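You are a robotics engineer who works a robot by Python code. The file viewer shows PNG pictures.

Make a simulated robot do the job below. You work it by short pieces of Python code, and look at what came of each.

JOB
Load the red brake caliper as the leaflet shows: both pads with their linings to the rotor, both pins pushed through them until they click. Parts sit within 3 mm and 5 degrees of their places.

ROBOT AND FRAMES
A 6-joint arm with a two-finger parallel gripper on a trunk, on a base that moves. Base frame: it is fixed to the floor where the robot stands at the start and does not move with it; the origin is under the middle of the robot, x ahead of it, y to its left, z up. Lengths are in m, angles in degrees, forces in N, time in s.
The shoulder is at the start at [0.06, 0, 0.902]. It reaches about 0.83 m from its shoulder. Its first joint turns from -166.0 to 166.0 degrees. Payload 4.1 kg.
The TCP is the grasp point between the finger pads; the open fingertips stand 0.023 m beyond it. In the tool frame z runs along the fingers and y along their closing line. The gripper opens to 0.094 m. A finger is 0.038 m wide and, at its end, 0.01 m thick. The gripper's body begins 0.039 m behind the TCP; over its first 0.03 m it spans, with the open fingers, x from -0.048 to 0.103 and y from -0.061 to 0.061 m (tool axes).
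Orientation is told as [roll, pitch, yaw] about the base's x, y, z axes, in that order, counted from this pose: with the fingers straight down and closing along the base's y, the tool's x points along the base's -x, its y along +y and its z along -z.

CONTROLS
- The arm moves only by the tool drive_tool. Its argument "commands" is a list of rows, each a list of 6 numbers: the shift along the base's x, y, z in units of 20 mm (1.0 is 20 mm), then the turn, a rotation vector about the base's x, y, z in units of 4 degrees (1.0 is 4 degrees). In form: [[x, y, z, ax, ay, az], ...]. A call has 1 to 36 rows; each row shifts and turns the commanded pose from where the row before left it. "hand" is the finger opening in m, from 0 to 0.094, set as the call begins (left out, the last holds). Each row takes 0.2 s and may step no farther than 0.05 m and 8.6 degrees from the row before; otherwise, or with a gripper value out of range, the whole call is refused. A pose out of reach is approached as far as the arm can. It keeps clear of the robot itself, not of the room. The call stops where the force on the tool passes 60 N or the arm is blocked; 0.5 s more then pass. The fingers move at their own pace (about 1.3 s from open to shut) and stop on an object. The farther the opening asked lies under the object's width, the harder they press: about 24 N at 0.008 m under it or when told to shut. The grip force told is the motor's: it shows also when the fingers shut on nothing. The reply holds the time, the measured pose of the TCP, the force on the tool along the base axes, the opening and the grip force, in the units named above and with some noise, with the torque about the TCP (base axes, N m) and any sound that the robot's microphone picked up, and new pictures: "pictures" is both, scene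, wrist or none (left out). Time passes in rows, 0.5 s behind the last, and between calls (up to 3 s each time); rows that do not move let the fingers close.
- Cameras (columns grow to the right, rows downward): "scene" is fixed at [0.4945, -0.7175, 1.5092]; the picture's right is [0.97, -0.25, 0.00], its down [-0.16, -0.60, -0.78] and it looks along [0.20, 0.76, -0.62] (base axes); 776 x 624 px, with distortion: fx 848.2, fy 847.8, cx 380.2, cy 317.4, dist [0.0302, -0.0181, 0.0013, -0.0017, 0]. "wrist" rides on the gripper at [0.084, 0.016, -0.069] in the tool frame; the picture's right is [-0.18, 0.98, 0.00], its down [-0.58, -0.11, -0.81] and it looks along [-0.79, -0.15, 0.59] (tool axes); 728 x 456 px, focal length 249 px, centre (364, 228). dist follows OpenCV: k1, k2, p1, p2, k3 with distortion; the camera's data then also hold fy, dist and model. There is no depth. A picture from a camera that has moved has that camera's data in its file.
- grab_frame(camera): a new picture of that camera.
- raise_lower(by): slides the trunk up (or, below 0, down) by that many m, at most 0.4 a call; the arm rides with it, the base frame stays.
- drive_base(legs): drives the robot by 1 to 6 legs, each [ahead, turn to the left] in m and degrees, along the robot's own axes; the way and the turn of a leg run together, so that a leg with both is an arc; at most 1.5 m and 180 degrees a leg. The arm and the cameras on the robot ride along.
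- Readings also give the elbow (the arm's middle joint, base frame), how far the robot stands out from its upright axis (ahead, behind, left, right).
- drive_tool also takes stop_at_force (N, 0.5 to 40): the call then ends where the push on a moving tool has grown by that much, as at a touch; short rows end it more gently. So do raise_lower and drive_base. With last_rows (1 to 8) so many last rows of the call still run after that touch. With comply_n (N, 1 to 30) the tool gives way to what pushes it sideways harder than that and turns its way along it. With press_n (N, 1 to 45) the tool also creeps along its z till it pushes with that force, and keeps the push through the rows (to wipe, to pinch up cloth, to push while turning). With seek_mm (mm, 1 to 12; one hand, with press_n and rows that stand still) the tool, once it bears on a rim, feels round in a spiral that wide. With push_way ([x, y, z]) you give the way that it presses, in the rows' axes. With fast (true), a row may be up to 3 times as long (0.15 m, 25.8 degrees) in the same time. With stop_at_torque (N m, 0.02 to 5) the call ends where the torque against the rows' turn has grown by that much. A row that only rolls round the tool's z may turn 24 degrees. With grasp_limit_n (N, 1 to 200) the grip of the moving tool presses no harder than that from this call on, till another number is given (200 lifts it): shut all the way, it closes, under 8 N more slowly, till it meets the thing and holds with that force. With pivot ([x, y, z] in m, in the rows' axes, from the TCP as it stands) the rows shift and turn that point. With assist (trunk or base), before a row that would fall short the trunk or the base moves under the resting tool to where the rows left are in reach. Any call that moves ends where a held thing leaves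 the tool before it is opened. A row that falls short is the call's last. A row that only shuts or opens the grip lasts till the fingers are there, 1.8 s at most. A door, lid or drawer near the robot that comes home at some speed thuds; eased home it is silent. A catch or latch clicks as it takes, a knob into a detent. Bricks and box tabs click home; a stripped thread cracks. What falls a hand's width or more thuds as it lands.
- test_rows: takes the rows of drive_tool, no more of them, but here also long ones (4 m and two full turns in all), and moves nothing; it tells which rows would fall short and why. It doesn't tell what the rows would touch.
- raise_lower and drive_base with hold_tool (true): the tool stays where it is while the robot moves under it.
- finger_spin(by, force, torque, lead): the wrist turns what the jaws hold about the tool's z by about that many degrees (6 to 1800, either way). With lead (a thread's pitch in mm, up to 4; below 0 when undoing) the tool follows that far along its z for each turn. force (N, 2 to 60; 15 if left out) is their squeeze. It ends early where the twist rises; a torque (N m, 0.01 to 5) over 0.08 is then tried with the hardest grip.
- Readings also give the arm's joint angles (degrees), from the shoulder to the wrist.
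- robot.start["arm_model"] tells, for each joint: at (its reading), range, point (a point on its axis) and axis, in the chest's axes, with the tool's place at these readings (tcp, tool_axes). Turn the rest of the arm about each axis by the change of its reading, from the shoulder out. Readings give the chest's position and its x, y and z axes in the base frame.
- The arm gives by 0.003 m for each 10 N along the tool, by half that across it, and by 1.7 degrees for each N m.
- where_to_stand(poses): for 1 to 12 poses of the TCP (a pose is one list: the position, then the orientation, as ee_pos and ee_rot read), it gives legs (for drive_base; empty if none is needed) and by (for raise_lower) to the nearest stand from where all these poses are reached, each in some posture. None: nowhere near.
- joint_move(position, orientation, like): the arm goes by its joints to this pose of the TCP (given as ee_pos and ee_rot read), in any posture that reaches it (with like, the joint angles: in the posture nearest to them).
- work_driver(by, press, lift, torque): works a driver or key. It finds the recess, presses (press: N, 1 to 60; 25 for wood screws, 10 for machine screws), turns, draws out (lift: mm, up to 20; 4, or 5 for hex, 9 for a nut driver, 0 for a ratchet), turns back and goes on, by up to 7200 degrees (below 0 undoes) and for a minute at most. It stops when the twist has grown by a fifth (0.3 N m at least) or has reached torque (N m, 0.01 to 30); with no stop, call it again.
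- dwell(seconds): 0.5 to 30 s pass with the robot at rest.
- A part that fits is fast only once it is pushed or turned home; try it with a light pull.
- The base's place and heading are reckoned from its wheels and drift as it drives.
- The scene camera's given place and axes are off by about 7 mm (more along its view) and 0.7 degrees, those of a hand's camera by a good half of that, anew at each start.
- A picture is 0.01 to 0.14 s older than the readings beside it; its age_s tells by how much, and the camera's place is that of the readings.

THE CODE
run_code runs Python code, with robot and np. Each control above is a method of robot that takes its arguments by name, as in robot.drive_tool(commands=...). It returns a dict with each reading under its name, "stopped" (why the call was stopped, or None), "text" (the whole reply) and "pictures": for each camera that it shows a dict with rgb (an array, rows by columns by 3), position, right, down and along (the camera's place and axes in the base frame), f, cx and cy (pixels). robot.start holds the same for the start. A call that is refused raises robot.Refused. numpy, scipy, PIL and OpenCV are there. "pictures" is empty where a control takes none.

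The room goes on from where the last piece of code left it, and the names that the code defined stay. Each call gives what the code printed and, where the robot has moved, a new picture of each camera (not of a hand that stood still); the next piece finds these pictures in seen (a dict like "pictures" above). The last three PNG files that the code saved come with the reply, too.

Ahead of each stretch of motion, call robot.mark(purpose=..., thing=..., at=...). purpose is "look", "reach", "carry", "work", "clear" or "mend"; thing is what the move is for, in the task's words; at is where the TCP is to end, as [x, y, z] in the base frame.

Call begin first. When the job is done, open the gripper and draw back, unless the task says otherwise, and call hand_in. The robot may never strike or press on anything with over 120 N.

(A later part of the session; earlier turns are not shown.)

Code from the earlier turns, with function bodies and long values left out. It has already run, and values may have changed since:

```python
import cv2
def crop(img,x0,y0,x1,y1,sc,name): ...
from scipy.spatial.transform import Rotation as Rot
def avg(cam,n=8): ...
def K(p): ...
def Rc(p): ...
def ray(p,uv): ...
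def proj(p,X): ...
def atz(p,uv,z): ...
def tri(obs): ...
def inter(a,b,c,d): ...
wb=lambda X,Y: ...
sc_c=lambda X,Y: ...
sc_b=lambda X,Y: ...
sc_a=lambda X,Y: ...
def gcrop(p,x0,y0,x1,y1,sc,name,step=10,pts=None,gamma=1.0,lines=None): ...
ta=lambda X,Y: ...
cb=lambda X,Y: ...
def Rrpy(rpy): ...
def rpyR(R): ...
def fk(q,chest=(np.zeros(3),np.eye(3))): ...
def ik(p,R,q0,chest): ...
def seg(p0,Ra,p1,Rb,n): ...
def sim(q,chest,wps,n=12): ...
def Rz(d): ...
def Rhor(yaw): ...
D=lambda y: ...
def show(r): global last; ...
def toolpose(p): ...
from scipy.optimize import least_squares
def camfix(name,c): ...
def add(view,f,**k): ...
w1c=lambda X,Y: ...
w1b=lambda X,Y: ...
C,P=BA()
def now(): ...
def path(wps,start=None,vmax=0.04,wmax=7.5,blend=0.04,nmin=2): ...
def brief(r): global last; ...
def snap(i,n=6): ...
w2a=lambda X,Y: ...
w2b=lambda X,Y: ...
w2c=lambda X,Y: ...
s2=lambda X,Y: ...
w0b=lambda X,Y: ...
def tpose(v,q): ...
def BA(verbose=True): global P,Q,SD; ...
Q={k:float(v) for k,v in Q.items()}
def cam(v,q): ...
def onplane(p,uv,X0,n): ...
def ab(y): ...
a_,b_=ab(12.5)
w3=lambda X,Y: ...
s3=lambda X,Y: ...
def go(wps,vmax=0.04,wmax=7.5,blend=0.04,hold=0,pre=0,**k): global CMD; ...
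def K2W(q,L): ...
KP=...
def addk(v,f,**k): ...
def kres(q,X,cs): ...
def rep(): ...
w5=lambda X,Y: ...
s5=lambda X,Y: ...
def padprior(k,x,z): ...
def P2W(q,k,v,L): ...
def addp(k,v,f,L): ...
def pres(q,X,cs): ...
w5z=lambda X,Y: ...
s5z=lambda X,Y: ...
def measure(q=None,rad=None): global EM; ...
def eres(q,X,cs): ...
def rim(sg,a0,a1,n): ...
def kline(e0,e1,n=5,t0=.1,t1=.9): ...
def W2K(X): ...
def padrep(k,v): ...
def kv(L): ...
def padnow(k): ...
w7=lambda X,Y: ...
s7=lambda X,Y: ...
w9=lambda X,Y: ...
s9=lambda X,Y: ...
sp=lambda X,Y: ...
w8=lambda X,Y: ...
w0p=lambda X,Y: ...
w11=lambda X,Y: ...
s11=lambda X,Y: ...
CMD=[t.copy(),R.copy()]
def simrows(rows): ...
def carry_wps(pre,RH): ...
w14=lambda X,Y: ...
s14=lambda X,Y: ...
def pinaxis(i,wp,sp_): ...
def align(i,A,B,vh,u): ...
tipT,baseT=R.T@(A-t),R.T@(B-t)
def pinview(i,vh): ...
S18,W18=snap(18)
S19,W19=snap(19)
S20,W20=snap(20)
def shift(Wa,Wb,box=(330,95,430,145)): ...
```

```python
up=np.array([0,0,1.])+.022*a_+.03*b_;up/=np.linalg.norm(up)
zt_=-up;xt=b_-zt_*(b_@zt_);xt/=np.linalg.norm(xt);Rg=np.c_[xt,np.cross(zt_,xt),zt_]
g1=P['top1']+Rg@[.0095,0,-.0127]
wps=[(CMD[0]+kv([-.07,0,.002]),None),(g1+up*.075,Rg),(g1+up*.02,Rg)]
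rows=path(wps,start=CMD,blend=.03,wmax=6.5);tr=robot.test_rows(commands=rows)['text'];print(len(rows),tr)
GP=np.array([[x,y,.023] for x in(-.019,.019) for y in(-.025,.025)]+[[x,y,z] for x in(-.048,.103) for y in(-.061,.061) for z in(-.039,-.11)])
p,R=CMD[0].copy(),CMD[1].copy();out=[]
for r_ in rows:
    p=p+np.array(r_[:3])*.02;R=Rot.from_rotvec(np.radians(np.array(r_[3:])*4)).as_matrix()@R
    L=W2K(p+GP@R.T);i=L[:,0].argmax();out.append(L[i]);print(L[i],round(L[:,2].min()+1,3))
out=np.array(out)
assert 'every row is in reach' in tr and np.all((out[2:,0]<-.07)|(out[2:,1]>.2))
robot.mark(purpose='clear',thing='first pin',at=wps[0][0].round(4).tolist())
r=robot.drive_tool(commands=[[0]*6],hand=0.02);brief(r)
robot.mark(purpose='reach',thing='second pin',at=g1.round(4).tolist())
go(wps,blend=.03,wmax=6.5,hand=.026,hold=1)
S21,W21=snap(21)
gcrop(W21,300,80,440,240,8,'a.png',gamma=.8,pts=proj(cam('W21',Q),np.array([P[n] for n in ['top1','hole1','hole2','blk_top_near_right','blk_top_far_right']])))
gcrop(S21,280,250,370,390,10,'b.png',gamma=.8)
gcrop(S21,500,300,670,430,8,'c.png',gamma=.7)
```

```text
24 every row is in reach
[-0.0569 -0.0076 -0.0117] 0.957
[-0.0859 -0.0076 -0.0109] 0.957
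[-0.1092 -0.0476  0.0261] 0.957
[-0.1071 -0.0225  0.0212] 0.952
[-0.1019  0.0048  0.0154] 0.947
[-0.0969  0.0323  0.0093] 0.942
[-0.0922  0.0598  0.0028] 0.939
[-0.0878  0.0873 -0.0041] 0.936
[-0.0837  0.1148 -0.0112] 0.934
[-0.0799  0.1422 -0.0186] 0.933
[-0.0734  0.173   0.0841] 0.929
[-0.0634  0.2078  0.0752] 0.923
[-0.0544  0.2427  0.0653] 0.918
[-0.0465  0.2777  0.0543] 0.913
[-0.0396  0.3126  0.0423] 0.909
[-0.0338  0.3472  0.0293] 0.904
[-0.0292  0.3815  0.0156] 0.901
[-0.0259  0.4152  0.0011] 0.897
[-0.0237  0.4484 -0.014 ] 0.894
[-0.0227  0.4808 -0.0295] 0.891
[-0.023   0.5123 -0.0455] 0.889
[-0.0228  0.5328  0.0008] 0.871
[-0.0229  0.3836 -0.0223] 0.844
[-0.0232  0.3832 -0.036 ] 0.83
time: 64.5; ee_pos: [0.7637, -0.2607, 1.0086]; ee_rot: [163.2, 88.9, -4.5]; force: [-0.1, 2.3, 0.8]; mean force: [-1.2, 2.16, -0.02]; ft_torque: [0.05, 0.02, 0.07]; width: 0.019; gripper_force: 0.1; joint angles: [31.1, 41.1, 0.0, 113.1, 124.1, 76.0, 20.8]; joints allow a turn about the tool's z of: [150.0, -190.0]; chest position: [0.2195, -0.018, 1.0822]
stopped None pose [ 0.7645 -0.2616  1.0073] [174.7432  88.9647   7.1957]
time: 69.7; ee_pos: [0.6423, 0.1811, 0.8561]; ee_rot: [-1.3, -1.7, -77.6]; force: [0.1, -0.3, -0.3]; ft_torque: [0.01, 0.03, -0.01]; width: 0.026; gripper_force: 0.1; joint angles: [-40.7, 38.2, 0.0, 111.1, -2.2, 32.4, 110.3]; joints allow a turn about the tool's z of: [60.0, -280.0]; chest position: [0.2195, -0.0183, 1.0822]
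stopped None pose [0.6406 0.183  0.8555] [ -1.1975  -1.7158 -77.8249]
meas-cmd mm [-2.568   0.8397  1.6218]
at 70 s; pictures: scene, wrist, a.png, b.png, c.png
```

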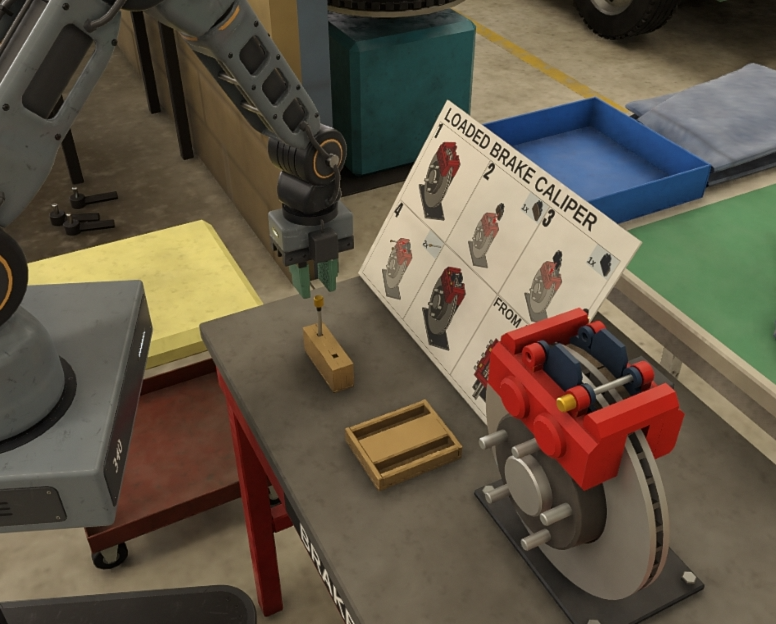

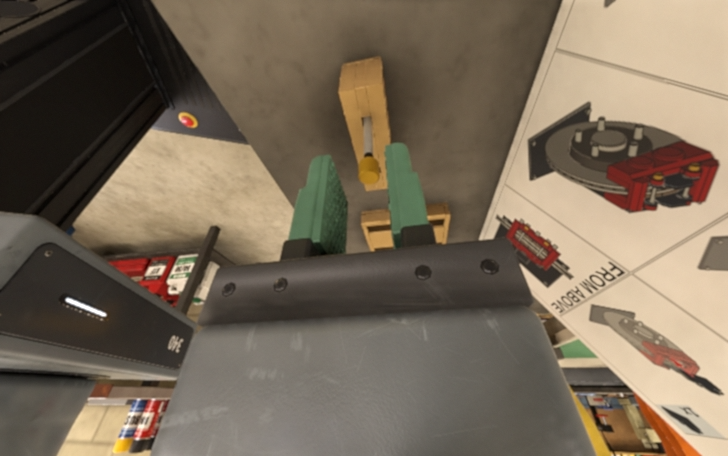

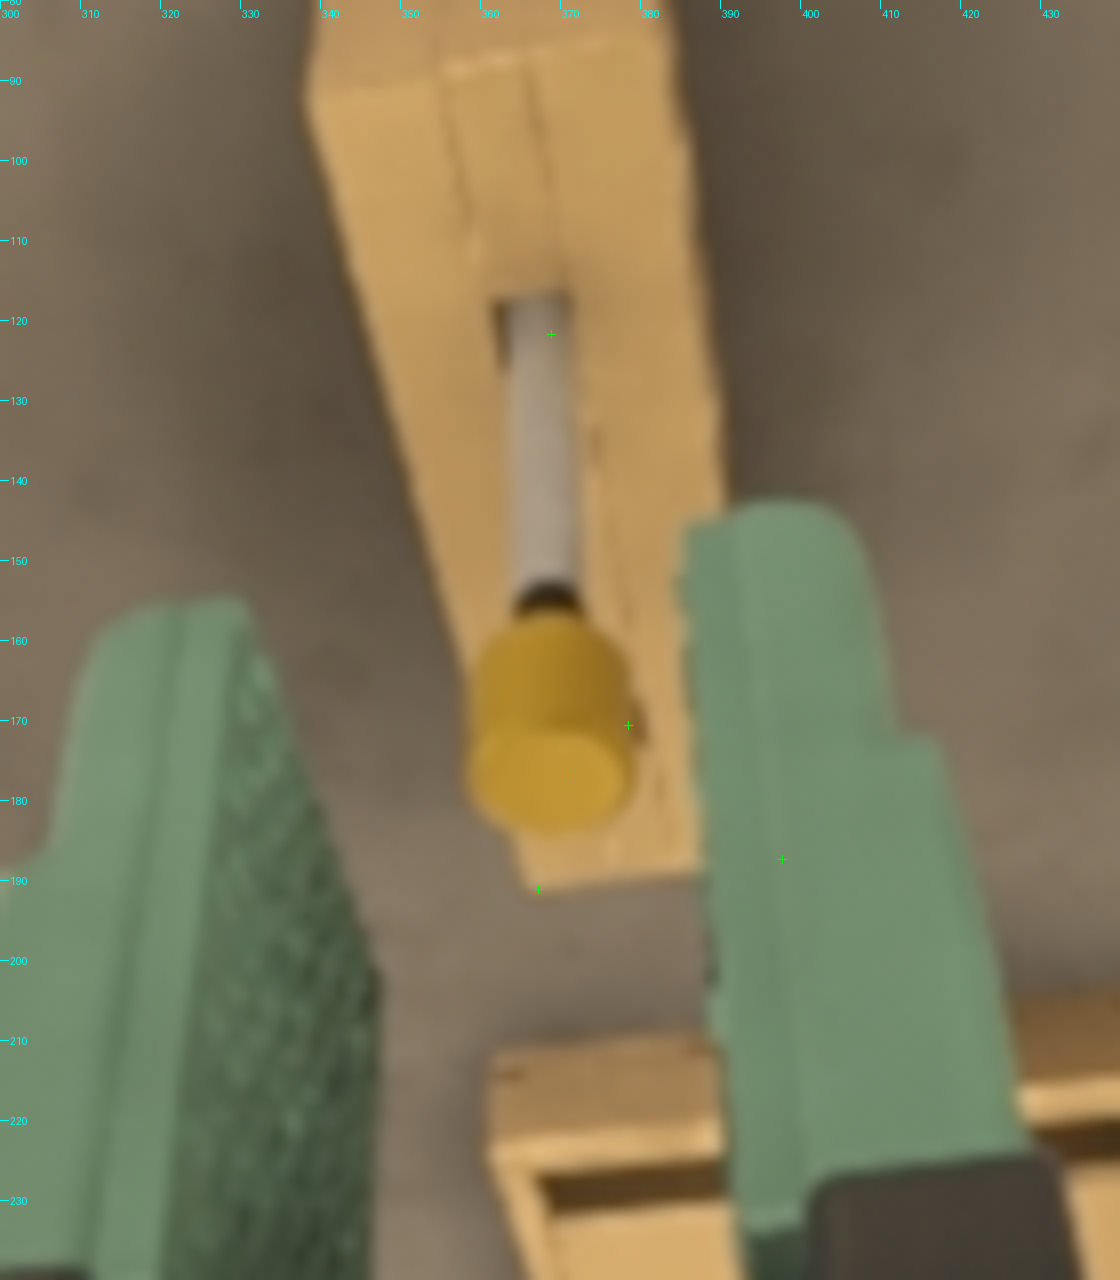

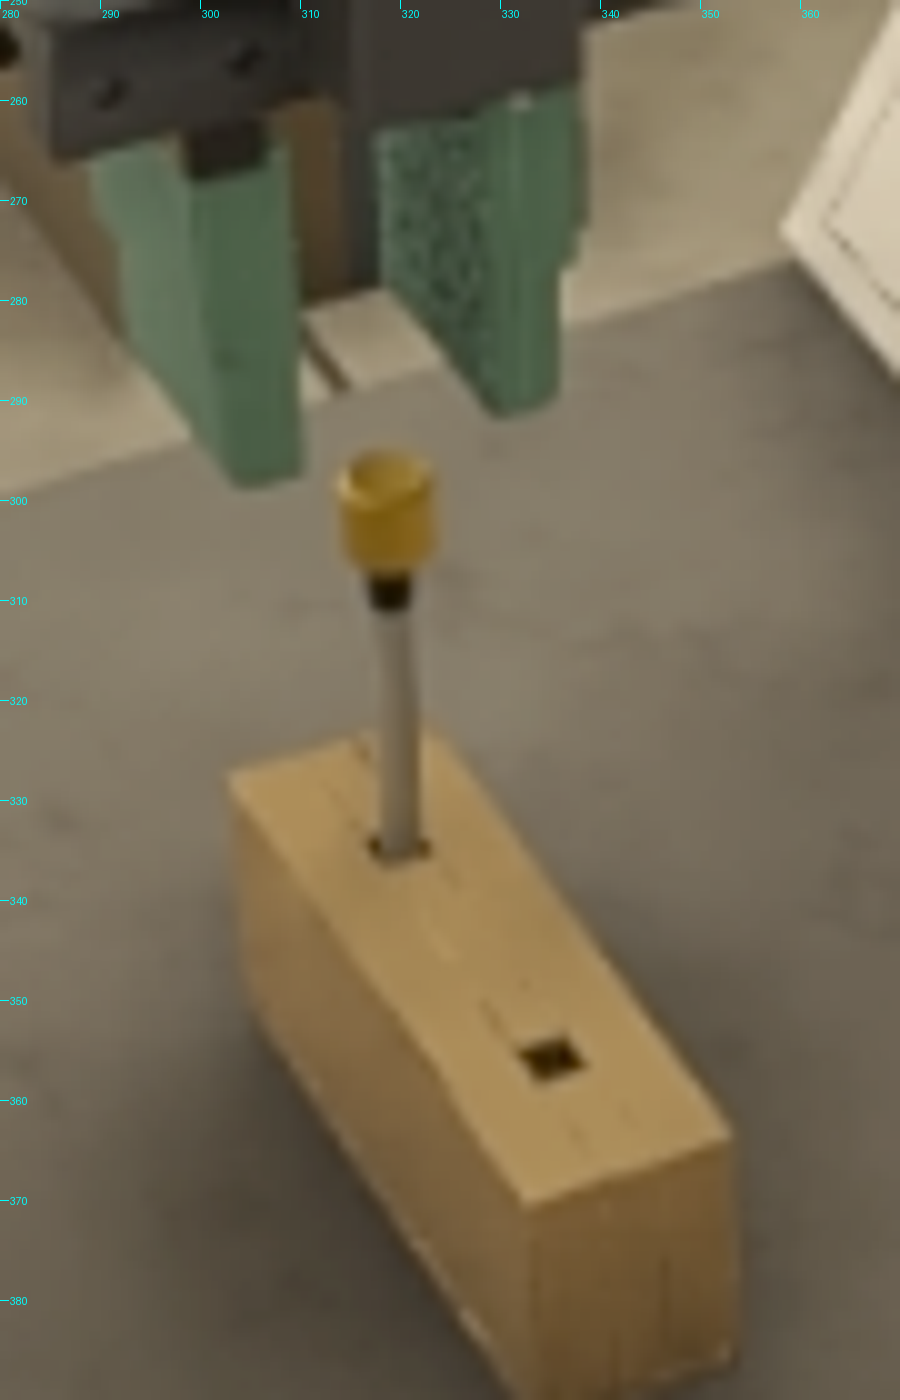

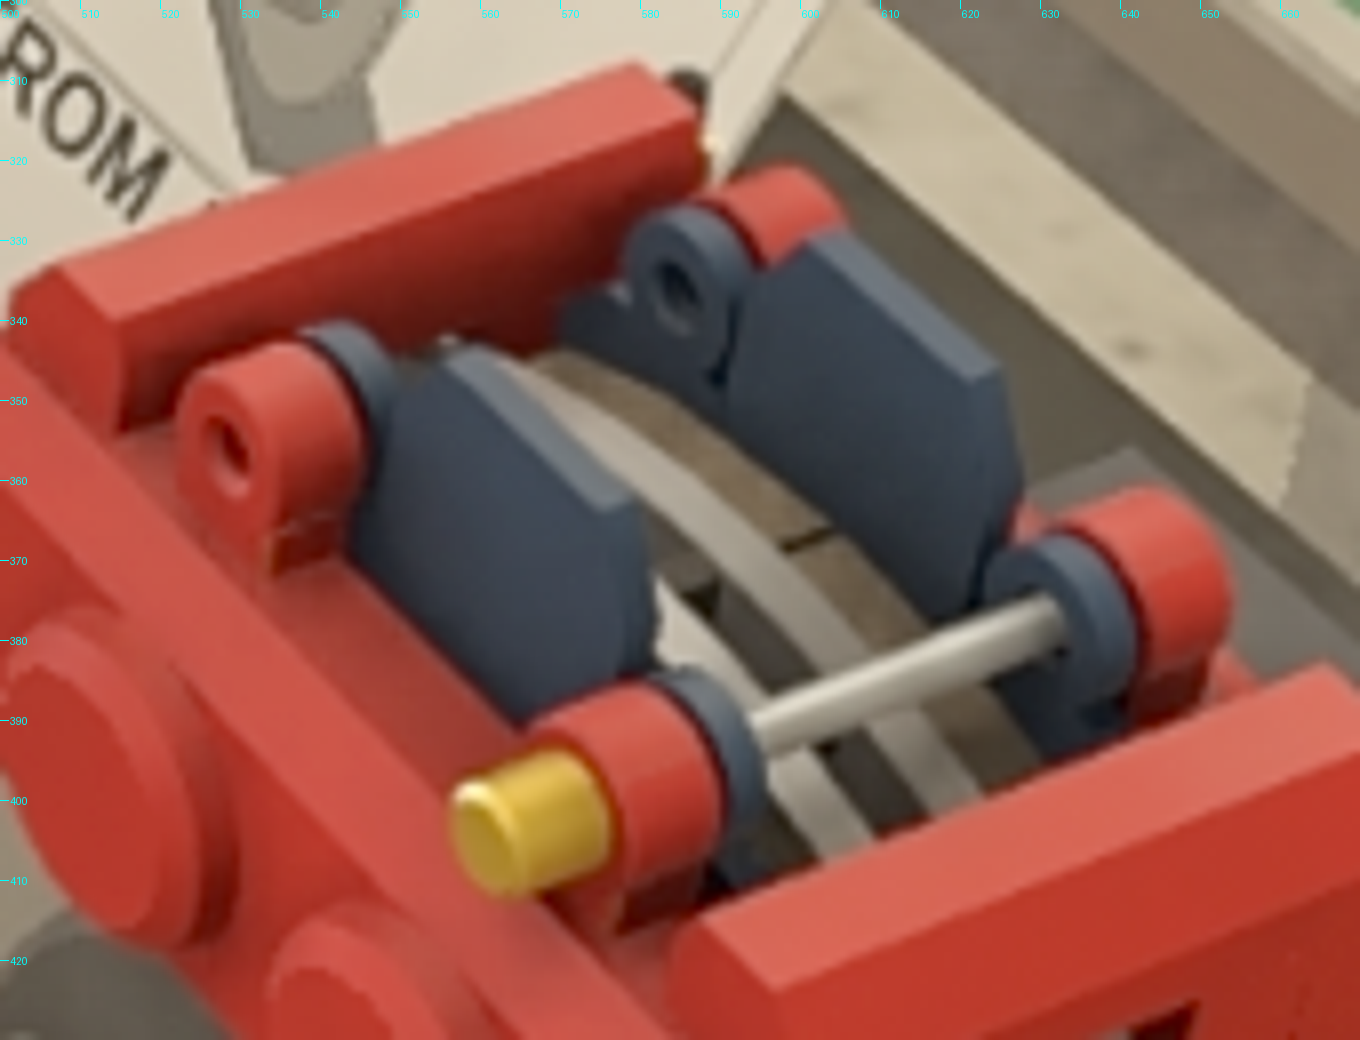

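```python
w21=lambda X,Y:(300+X/8,80+Y/8); s21=lambda X,Y:(280+X/10,250+Y/10)
def locate(i,wobs,sobs=()):
    v=f'W{i}'
    def res(x):
        q={**Q,v+'x':x[0],v+'y':x[1],v+'z':x[2]};c=cam(v,q);t,R=tpose(v,q)
        return np.concatenate([x/.0015]+[(proj(c,X)[0]-uv)/.4 for X,uv in wobs]+[(proj(cam(f'S{i}',Q),t+R@np.array(L))[0]-uv)/.4 for L,uv in sobs])
    o=least_squares(res,np.zeros(3),x_scale=.001);Q.update({v+a:x for a,x in zip('xyz',o.x)});print('offset',o.x*1000,'res',np.round(o.fun[3:]*.4,1))
locate(21,[(P['top1'],w21(551,781)),(P['hole1'],w21(535,326)),(P['blk_top_near_right'],w21(529,895)),(P['blk_top_near_left'],w21(303,98))],[([-Q['sx'],-Q['sy2'],Q['sz']],s21(111,95)),([-Q['sx'],-Q['sy1'],Q['sz']],s21(243,61))])
t,R=tpose('W21',Q);h=R.T@(P['top1']-t);print(h)
go([(CMD[0]+R@(h-[-.009,0,.0127]),None)],vmax=.012,hand=.022,hold=1)
S22,W22=snap(22)
t,R=tpose('W22',Q)
gcrop(W22,300,80,440,240,8,'a.png',gamma=.8,pts=proj(cam('W22',Q),[t+R@[-.009,0,.0127]]))
gcrop(S22,280,250,370,390,10,'b.png',gamma=.8)
```

```text
offset [ 1.5407 -1.0027 -0.9951] res [-0.1 -0.3 -0.   0.6 -0.3 -0.7  0.3  0.2 -0.1  0.2 -0.   0.2]
[-0.0095  0.0011  0.0333]
time: 71.0; ee_pos: [0.6422, 0.1808, 0.8358]; ee_rot: [-1.3, -1.7, -77.6]; force: [-0.2, 0.5, 1.1]; ft_torque: [0.01, -0.02, -0.01]; width: 0.022; gripper_force: 0.0; joint angles: [-40.6, 41.3, 0.0, 110.5, -2.3, 30.0, 110.4]; joints allow a turn about the tool's z of: [60.0, -280.0]; chest position: [0.2195, -0.0183, 1.0822]
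stopped None pose [0.6414 0.1808 0.834 ] [ -1.2224  -1.6234 -77.7386]
meas-cmd mm [-2.669 -0.362  0.688]
at 71 s; pictures: scene, wrist, a.png, b.png
```

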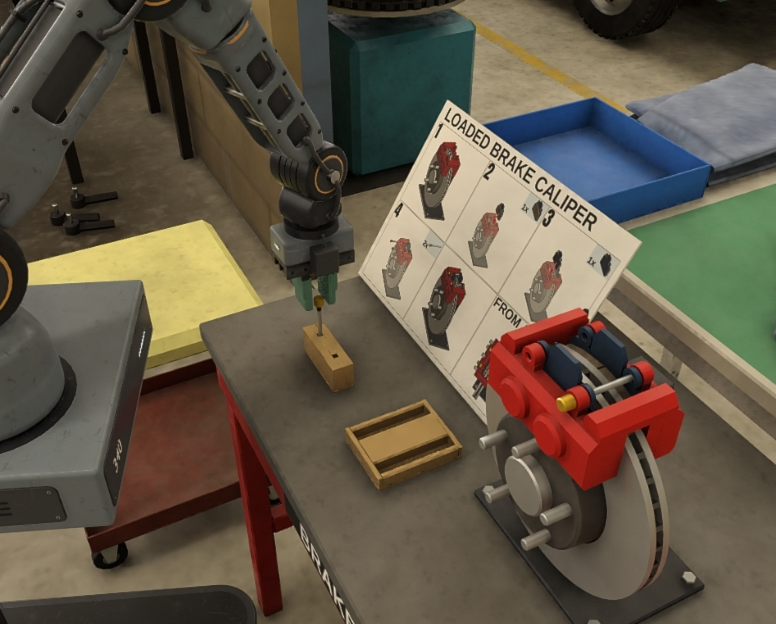

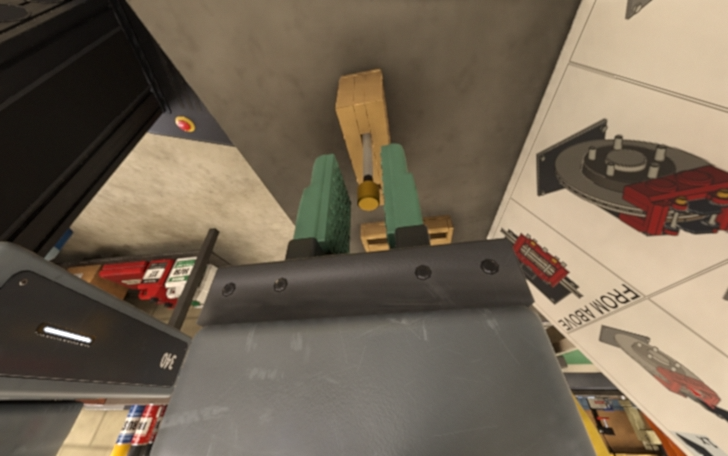

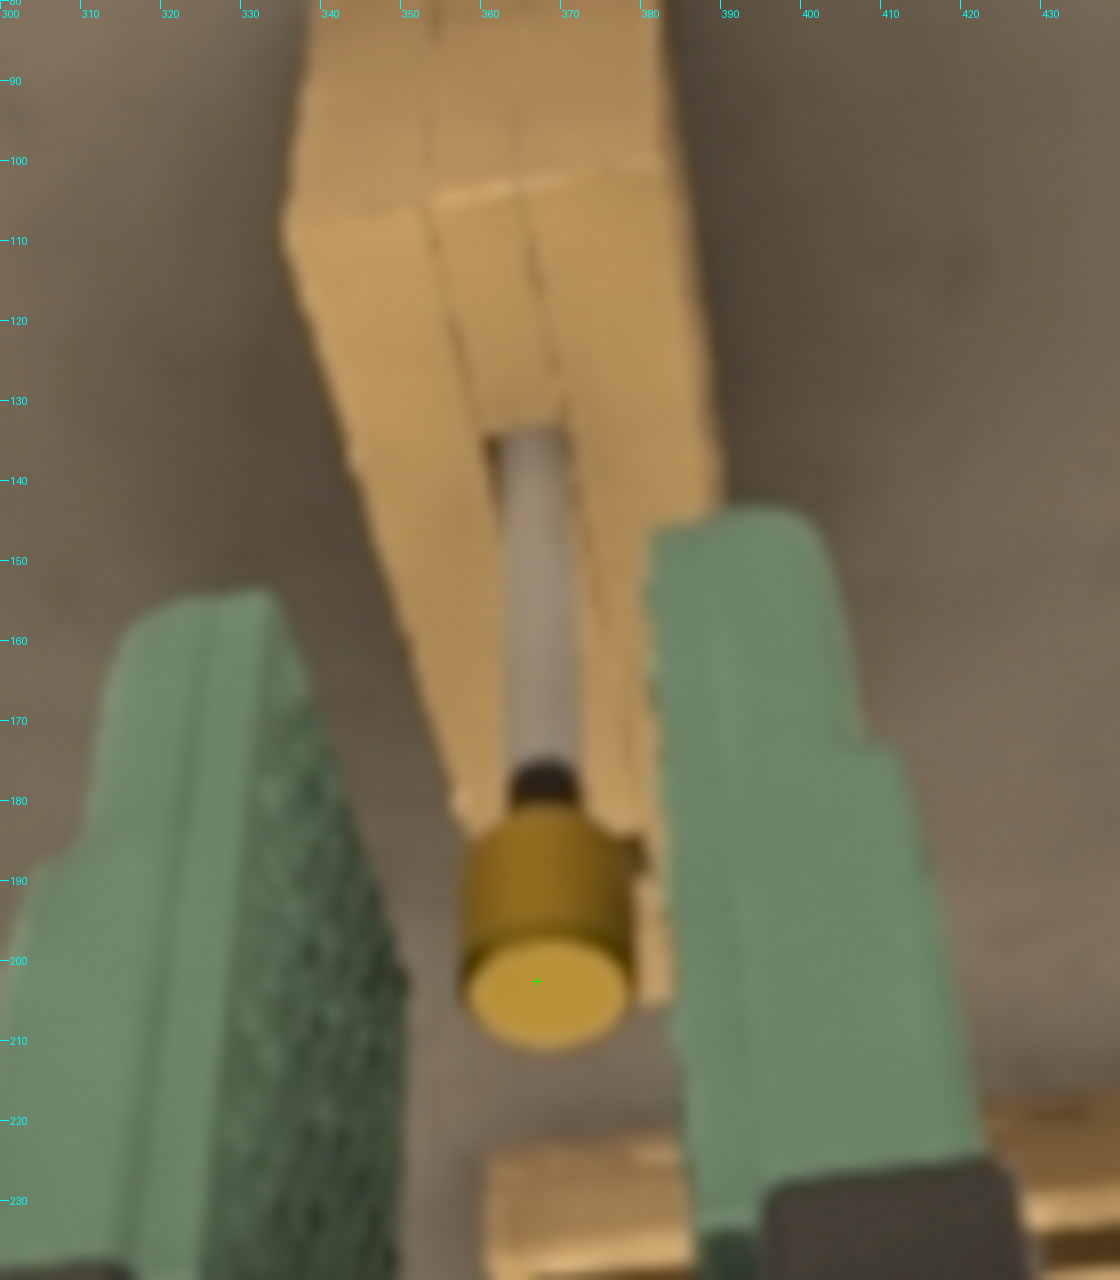

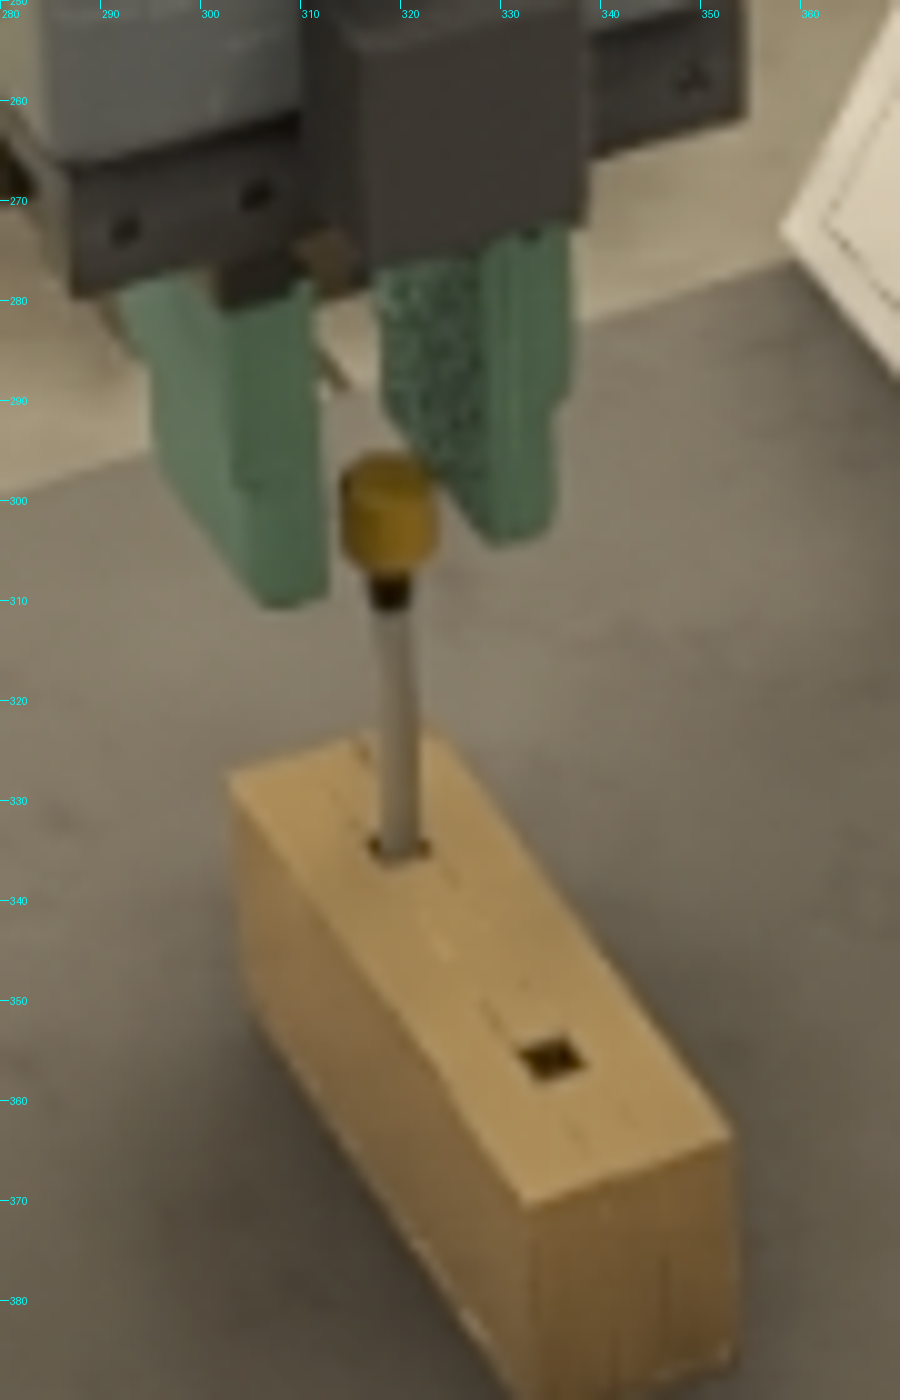

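```python
locate(22,[(P['top1'],w21(548,994)),(P['hole1'],w21(527,461)),(P['blk_top_near_left'],w21(281,222))],[([-Q['sx'],-Q['sy2'],Q['sz']],s21(125,230)),([-Q['sx'],-Q['sy1'],Q['sz']],s21(257,195)),([-Q['sx'],Q['sy2'],Q['sz']],s21(695,77))])
t,R=tpose('W22',Q);h=R.T@(P['top1']-t);print(h)
d=h-[-.009,0,.013];assert np.abs(d).max()<.002
r=go([(CMD[0]+R@d,None)],hand=0.0,hold=4)
assert .0105<r['width']<.013
pre=K2W(Q,[-.165,Q['Vh'],.009])
def carry_wps(pre,RH):
    p1=CMD[0]+up*.085
    pm,Rm=seg(p1,CMD[1],pre,RH,10)[6]
    return [(p1,None),(pm+kv([-.01,0,.05]),Rm),(pre,RH)]
wps=carry_wps(pre,Rhor(np.degrees(Q['kyaw'])))
rows=path(wps,start=CMD,blend=.035,wmax=6);tr=robot.test_rows(commands=rows)['text'];print(len(rows),tr)
simrows(rows)
p,R=CMD[0].copy(),CMD[1].copy();tips=[]
for r_ in rows:
    p=p+np.array(r_[:3])*.02;R=Rot.from_rotvec(np.radians(np.array(r_[3:])*4)).as_matrix()@R;tips.append(W2K(p+R@tipT))
tips=np.array(tips)
assert 'every row is in reach' in tr and np.all((tips[:,1]>.095)|((tips[:,0]<-.049)&(tips[:,2]>-.012)))
robot.mark(purpose='carry',thing='second pin',at=pre.round(4).tolist())
go(wps,blend=.035,wmax=6,hold=2)
S23,W23=snap(23);pinview(23,Q['Vh'])
```

```text
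offset [1.1912 0.6668 0.1608] res [-0.5 -1.2  0.3  0.3  0.2  0.9  0.1  0.3  0.   0.3 -0.2  0.5]
[-0.0096  0.0003  0.0129]
time: 73.0; ee_pos: [0.6427, 0.1811, 0.8376]; ee_rot: [-1.3, -1.7, -77.6]; force: [-0.3, 0.0, 0.4]; mean force: [-0.91, 0.1, 0.52]; ft_torque: [0.01, 0.06, -0.01]; width: 0.0115; gripper_force: 24.4; joint angles: [-40.5, 41.2, 0.0, 110.4, -2.2, 30.1, 110.2]; joints allow a turn about the tool's z of: [60.0, -280.0]; chest position: [0.2194, -0.0183, 1.0822]
stopped None pose [0.6415 0.1805 0.8365] [ -1.2032  -1.6822 -77.714 ]
meas-cmd mm [-2.945  -0.2439  3.1776]
25 every row is in reach
[-41.  39. 111.  -2.  32. 110.] 0.0 tip [0.6428 0.1685 0.7356] [-0.0899  0.4145 -0.2642]
[-41.  35. 111.  -2.  35. 110.] 0.0 tip [0.6433 0.1695 0.7644] [-0.0893  0.4154 -0.2355]
[-40.  30. 112.  -1.  39. 109.] 0.0 tip [0.6445 0.1686 0.7973] [-0.0883  0.4143 -0.2025]
[-38.  26. 116.   1.  36. 107.] 0.0 tip [0.6477 0.1608 0.8135] [-0.0868  0.4059 -0.1863]
[-34.  22. 120.   6.  32. 103.] 0.0 tip [0.6525 0.149  0.8215] [-0.0847  0.3934 -0.1784]
[-31.  19. 125.  13.  27.  97.] 0.0 tip [0.6577 0.1368 0.8301] [-0.0823  0.3804 -0.1697]
[-27.  15. 129.  23.  24.  87.] 0.0 tip [0.6632 0.1242 0.8396] [-0.0796  0.3669 -0.1603]
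[-22.  13. 132.  35.  22.  75.] 0.0 tip [0.669  0.1112 0.8497] [-0.0767  0.3529 -0.1501]
[-18.  10. 135.  50.  21.  61.] 0.0 tip [0.6751 0.0976 0.8606] [-0.0738  0.3383 -0.1393]
[-13.   8. 138.  63.  23.  47.] 0.0 tip [0.6812 0.0833 0.8722] [-0.0708  0.3231 -0.1277]
[ -8.   6. 140.  74.  25.  36.] 0.0 tip [0.6875 0.0684 0.8844] [-0.0679  0.3072 -0.1155]
[ -3.   5. 142.  82.  29.  27.] 0.0 tip [0.6938 0.0528 0.8971] [-0.0651  0.2906 -0.1027]
[  2.   5. 143.  88.  34.  22.] 0.0 tip [0.7001 0.0364 0.9105] [-0.0625  0.2732 -0.0894]
[  8.   4. 144.  92.  38.  18.] 0.0 tip [0.7062 0.0192 0.9243] [-0.0602  0.2551 -0.0756]
[ 13.   5. 145.  95.  43.  16.] 0.0 tip [0.7122 0.0013 0.9385] [-0.0583  0.2363 -0.0614]
[ 17.   5. 145.  97.  48.  14.] 0.0 tip [ 0.7179 -0.0175  0.9531] [-0.0567  0.2167 -0.0468]
[ 22.   6. 145.  99.  53.  13.] 0.0 tip [ 0.7233 -0.0372  0.9679] [-0.0557  0.1963 -0.032 ]
[ 26.   8. 144. 101.  58.  12.] 0.0 tip [ 0.7291 -0.0575  0.9793] [-0.0544  0.1753 -0.0206]
[ 29.  12. 144. 104.  63.  11.] 0.0 tip [ 0.7356 -0.0784  0.9847] [-0.0525  0.1535 -0.0151]
[ 32.  15. 143. 107.  67.  10.] 0.0 tip [ 0.742  -0.1     0.9887] [-0.051   0.131  -0.0112]
[ 34.  19. 141. 109.  72.   9.] 0.0 tip [ 0.7479 -0.1224  0.9926] [-0.0501  0.1078 -0.0073]
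[ 36.  23. 140. 112.  76.   9.] 0.0 tip [ 0.7531 -0.1455  0.9964] [-0.0499  0.0841 -0.0035]
[ 38.  27. 138. 115.  80.  10.] 0.0 tip [ 0.7578 -0.1693  1.    ] [-0.0505  0.0598  0.0002]
[ 39.  29. 137. 117.  83.  11.] 0.0 tip [ 0.7609 -0.1876  1.0026] [-0.0514  0.0413  0.0027]
[ 39.  31. 136. 118.  84.  12.] 0.0 tip [ 0.7623 -0.1963  1.0038] [-0.052   0.0326  0.0039]
time: 78.7; ee_pos: [0.6491, -0.2207, 1.0129]; ee_rot: [-1.6, 89.8, -169.3]; force: [-1.2, -0.2, -0.6]; mean force: [0.16, -0.04, 0.04]; ft_torque: [0.0, 0.03, 0.02]; width: 0.0115; gripper_force: 24.2; joint angles: [39.6, 30.4, 0.0, 136.5, 117.5, 83.7, 11.6]; joints allow a turn about the tool's z of: [160.0, -180.0]; chest position: [0.2195, -0.0185, 1.0822]
stopped None pose [ 0.6472 -0.2214  1.0115] [-15.1333  89.7902 177.2092]
meas-cmd mm [-4.7718 -0.5326  2.5922]
pred [-57.2  32.9   2.1] [-134.9   33.     3.8]
at 79 s; pictures: scene, wrist, a.png, b.png
```

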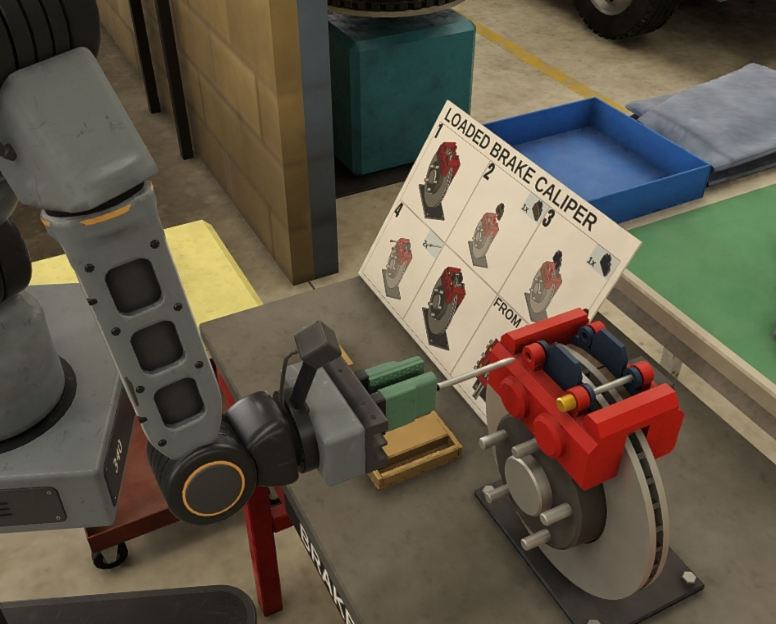

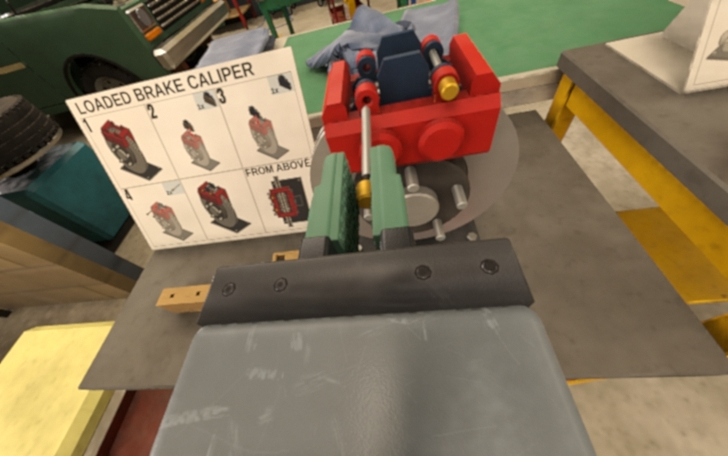

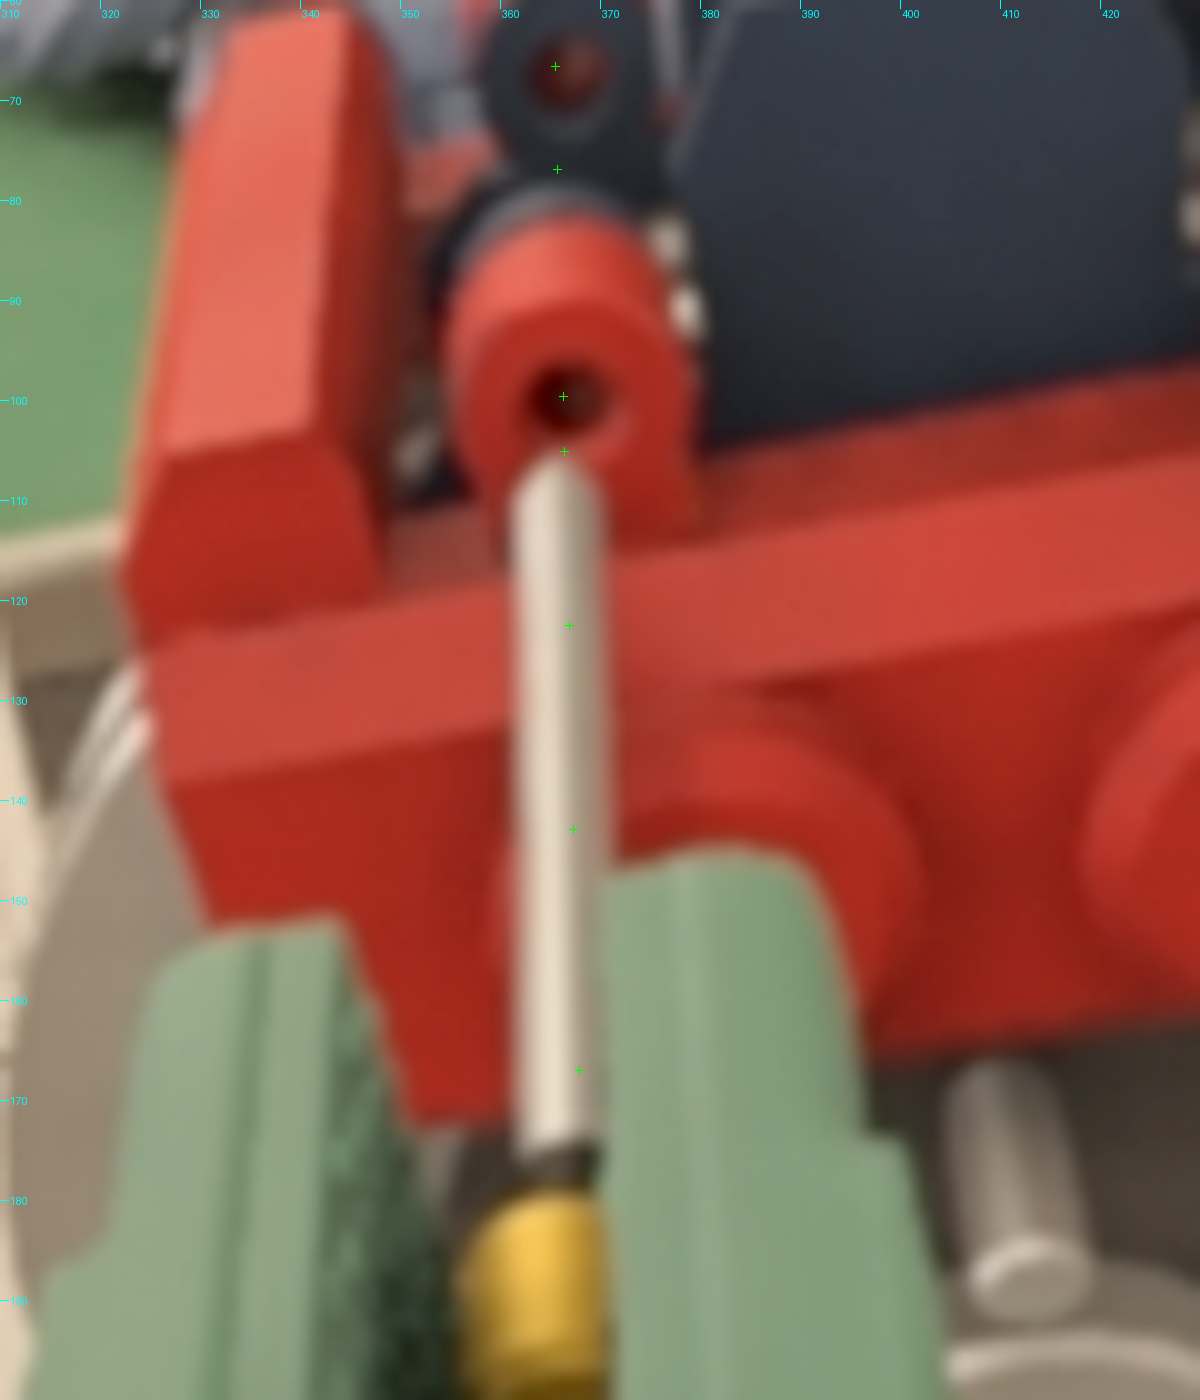

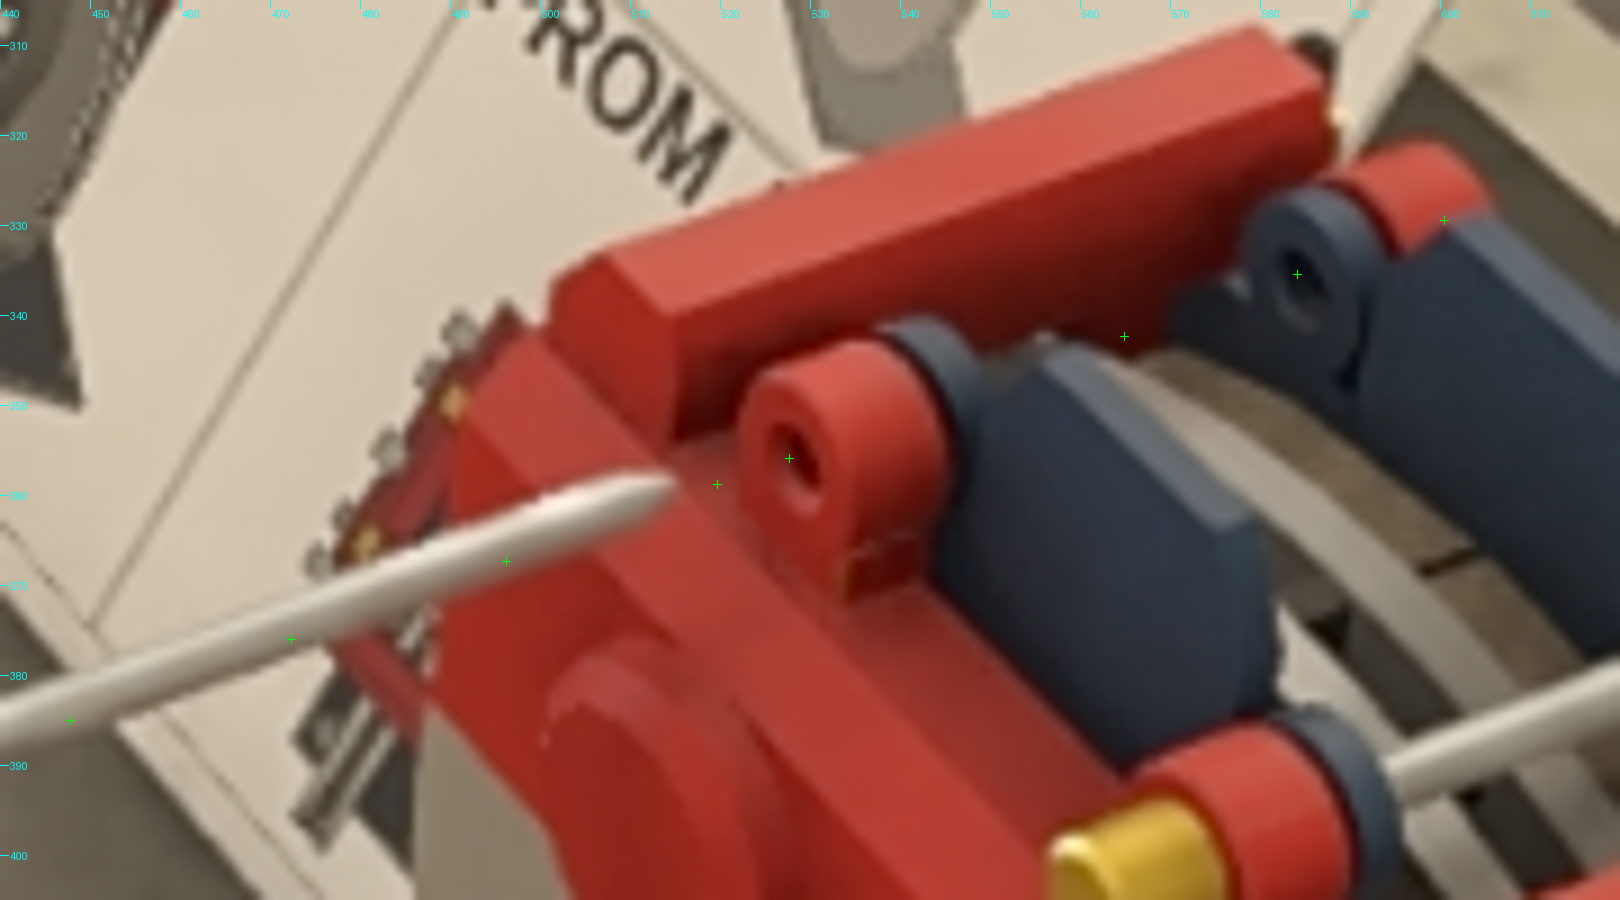

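```python
wv=lambda X,Y:(310+X/10,60+Y/10); sv=lambda X,Y:(440+X/9,305+Y/9)
kw=lambda n:K2W(Q,eval(KP[n],{},Q))
locate(23,[(kw('hnL'),wv(574,409)),(kw('Lni'),wv(312,426)),(kw('Lno'),wv(162,457))])
A,B=pinaxis(23,[wv(560,510),wv(566,1080)],[sv(679,482),sv(5,724)])
t,R=tpose('W23',Q);tipT,baseT=R.T@(A-t),R.T@(B-t)
robot.mark(purpose='work',thing='second pin',at=K2W(Q,[-.066,Q['Vh'],.008]).round(4).tolist())
pt_,Rt_=align(23,A,B,Q['Vh'],-.046)
go([(pt_+kv([0,-.0005,0]),Rt_)],vmax=.008,hold=1)
S24,W24=snap(24);pinview(24,Q['Vh'])
```

```text
offset [1.5367 0.7645 0.271 ] res [-0.5  0.  -0.3  0.1  0.8 -0.2]
tip K [-54.3  33.    1.6] base K [-131.8   33.5    1.5] angles [-0.3596  0.1141] in tool [ -9.8   0.1 113.8] [-10.3  -0.3  36.4]
time: 80.0; ee_pos: [0.6587, -0.2202, 1.01]; ee_rot: [6.9, 89.8, -160.2]; force: [-0.5, 0.4, -1.0]; ft_torque: [0.01, 0.0, 0.03]; width: 0.0115; gripper_force: 23.6; joint angles: [38.4, 31.3, 0.0, 134.8, 118.1, 83.2, 12.2]; joints allow a turn about the tool's z of: [160.0, -180.0]; chest position: [0.2195, -0.0184, 1.0822]
stopped None pose [ 0.6579 -0.2198  1.0088] [   1.256    89.8479 -165.7784]
meas-cmd mm [-2.5793  1.1182  1.3327]
pred [-45.1  33.1  -1.2] [-122.6   32.7   -1.4]
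at 80 s; pictures: scene, wrist, a.png, b.png
```

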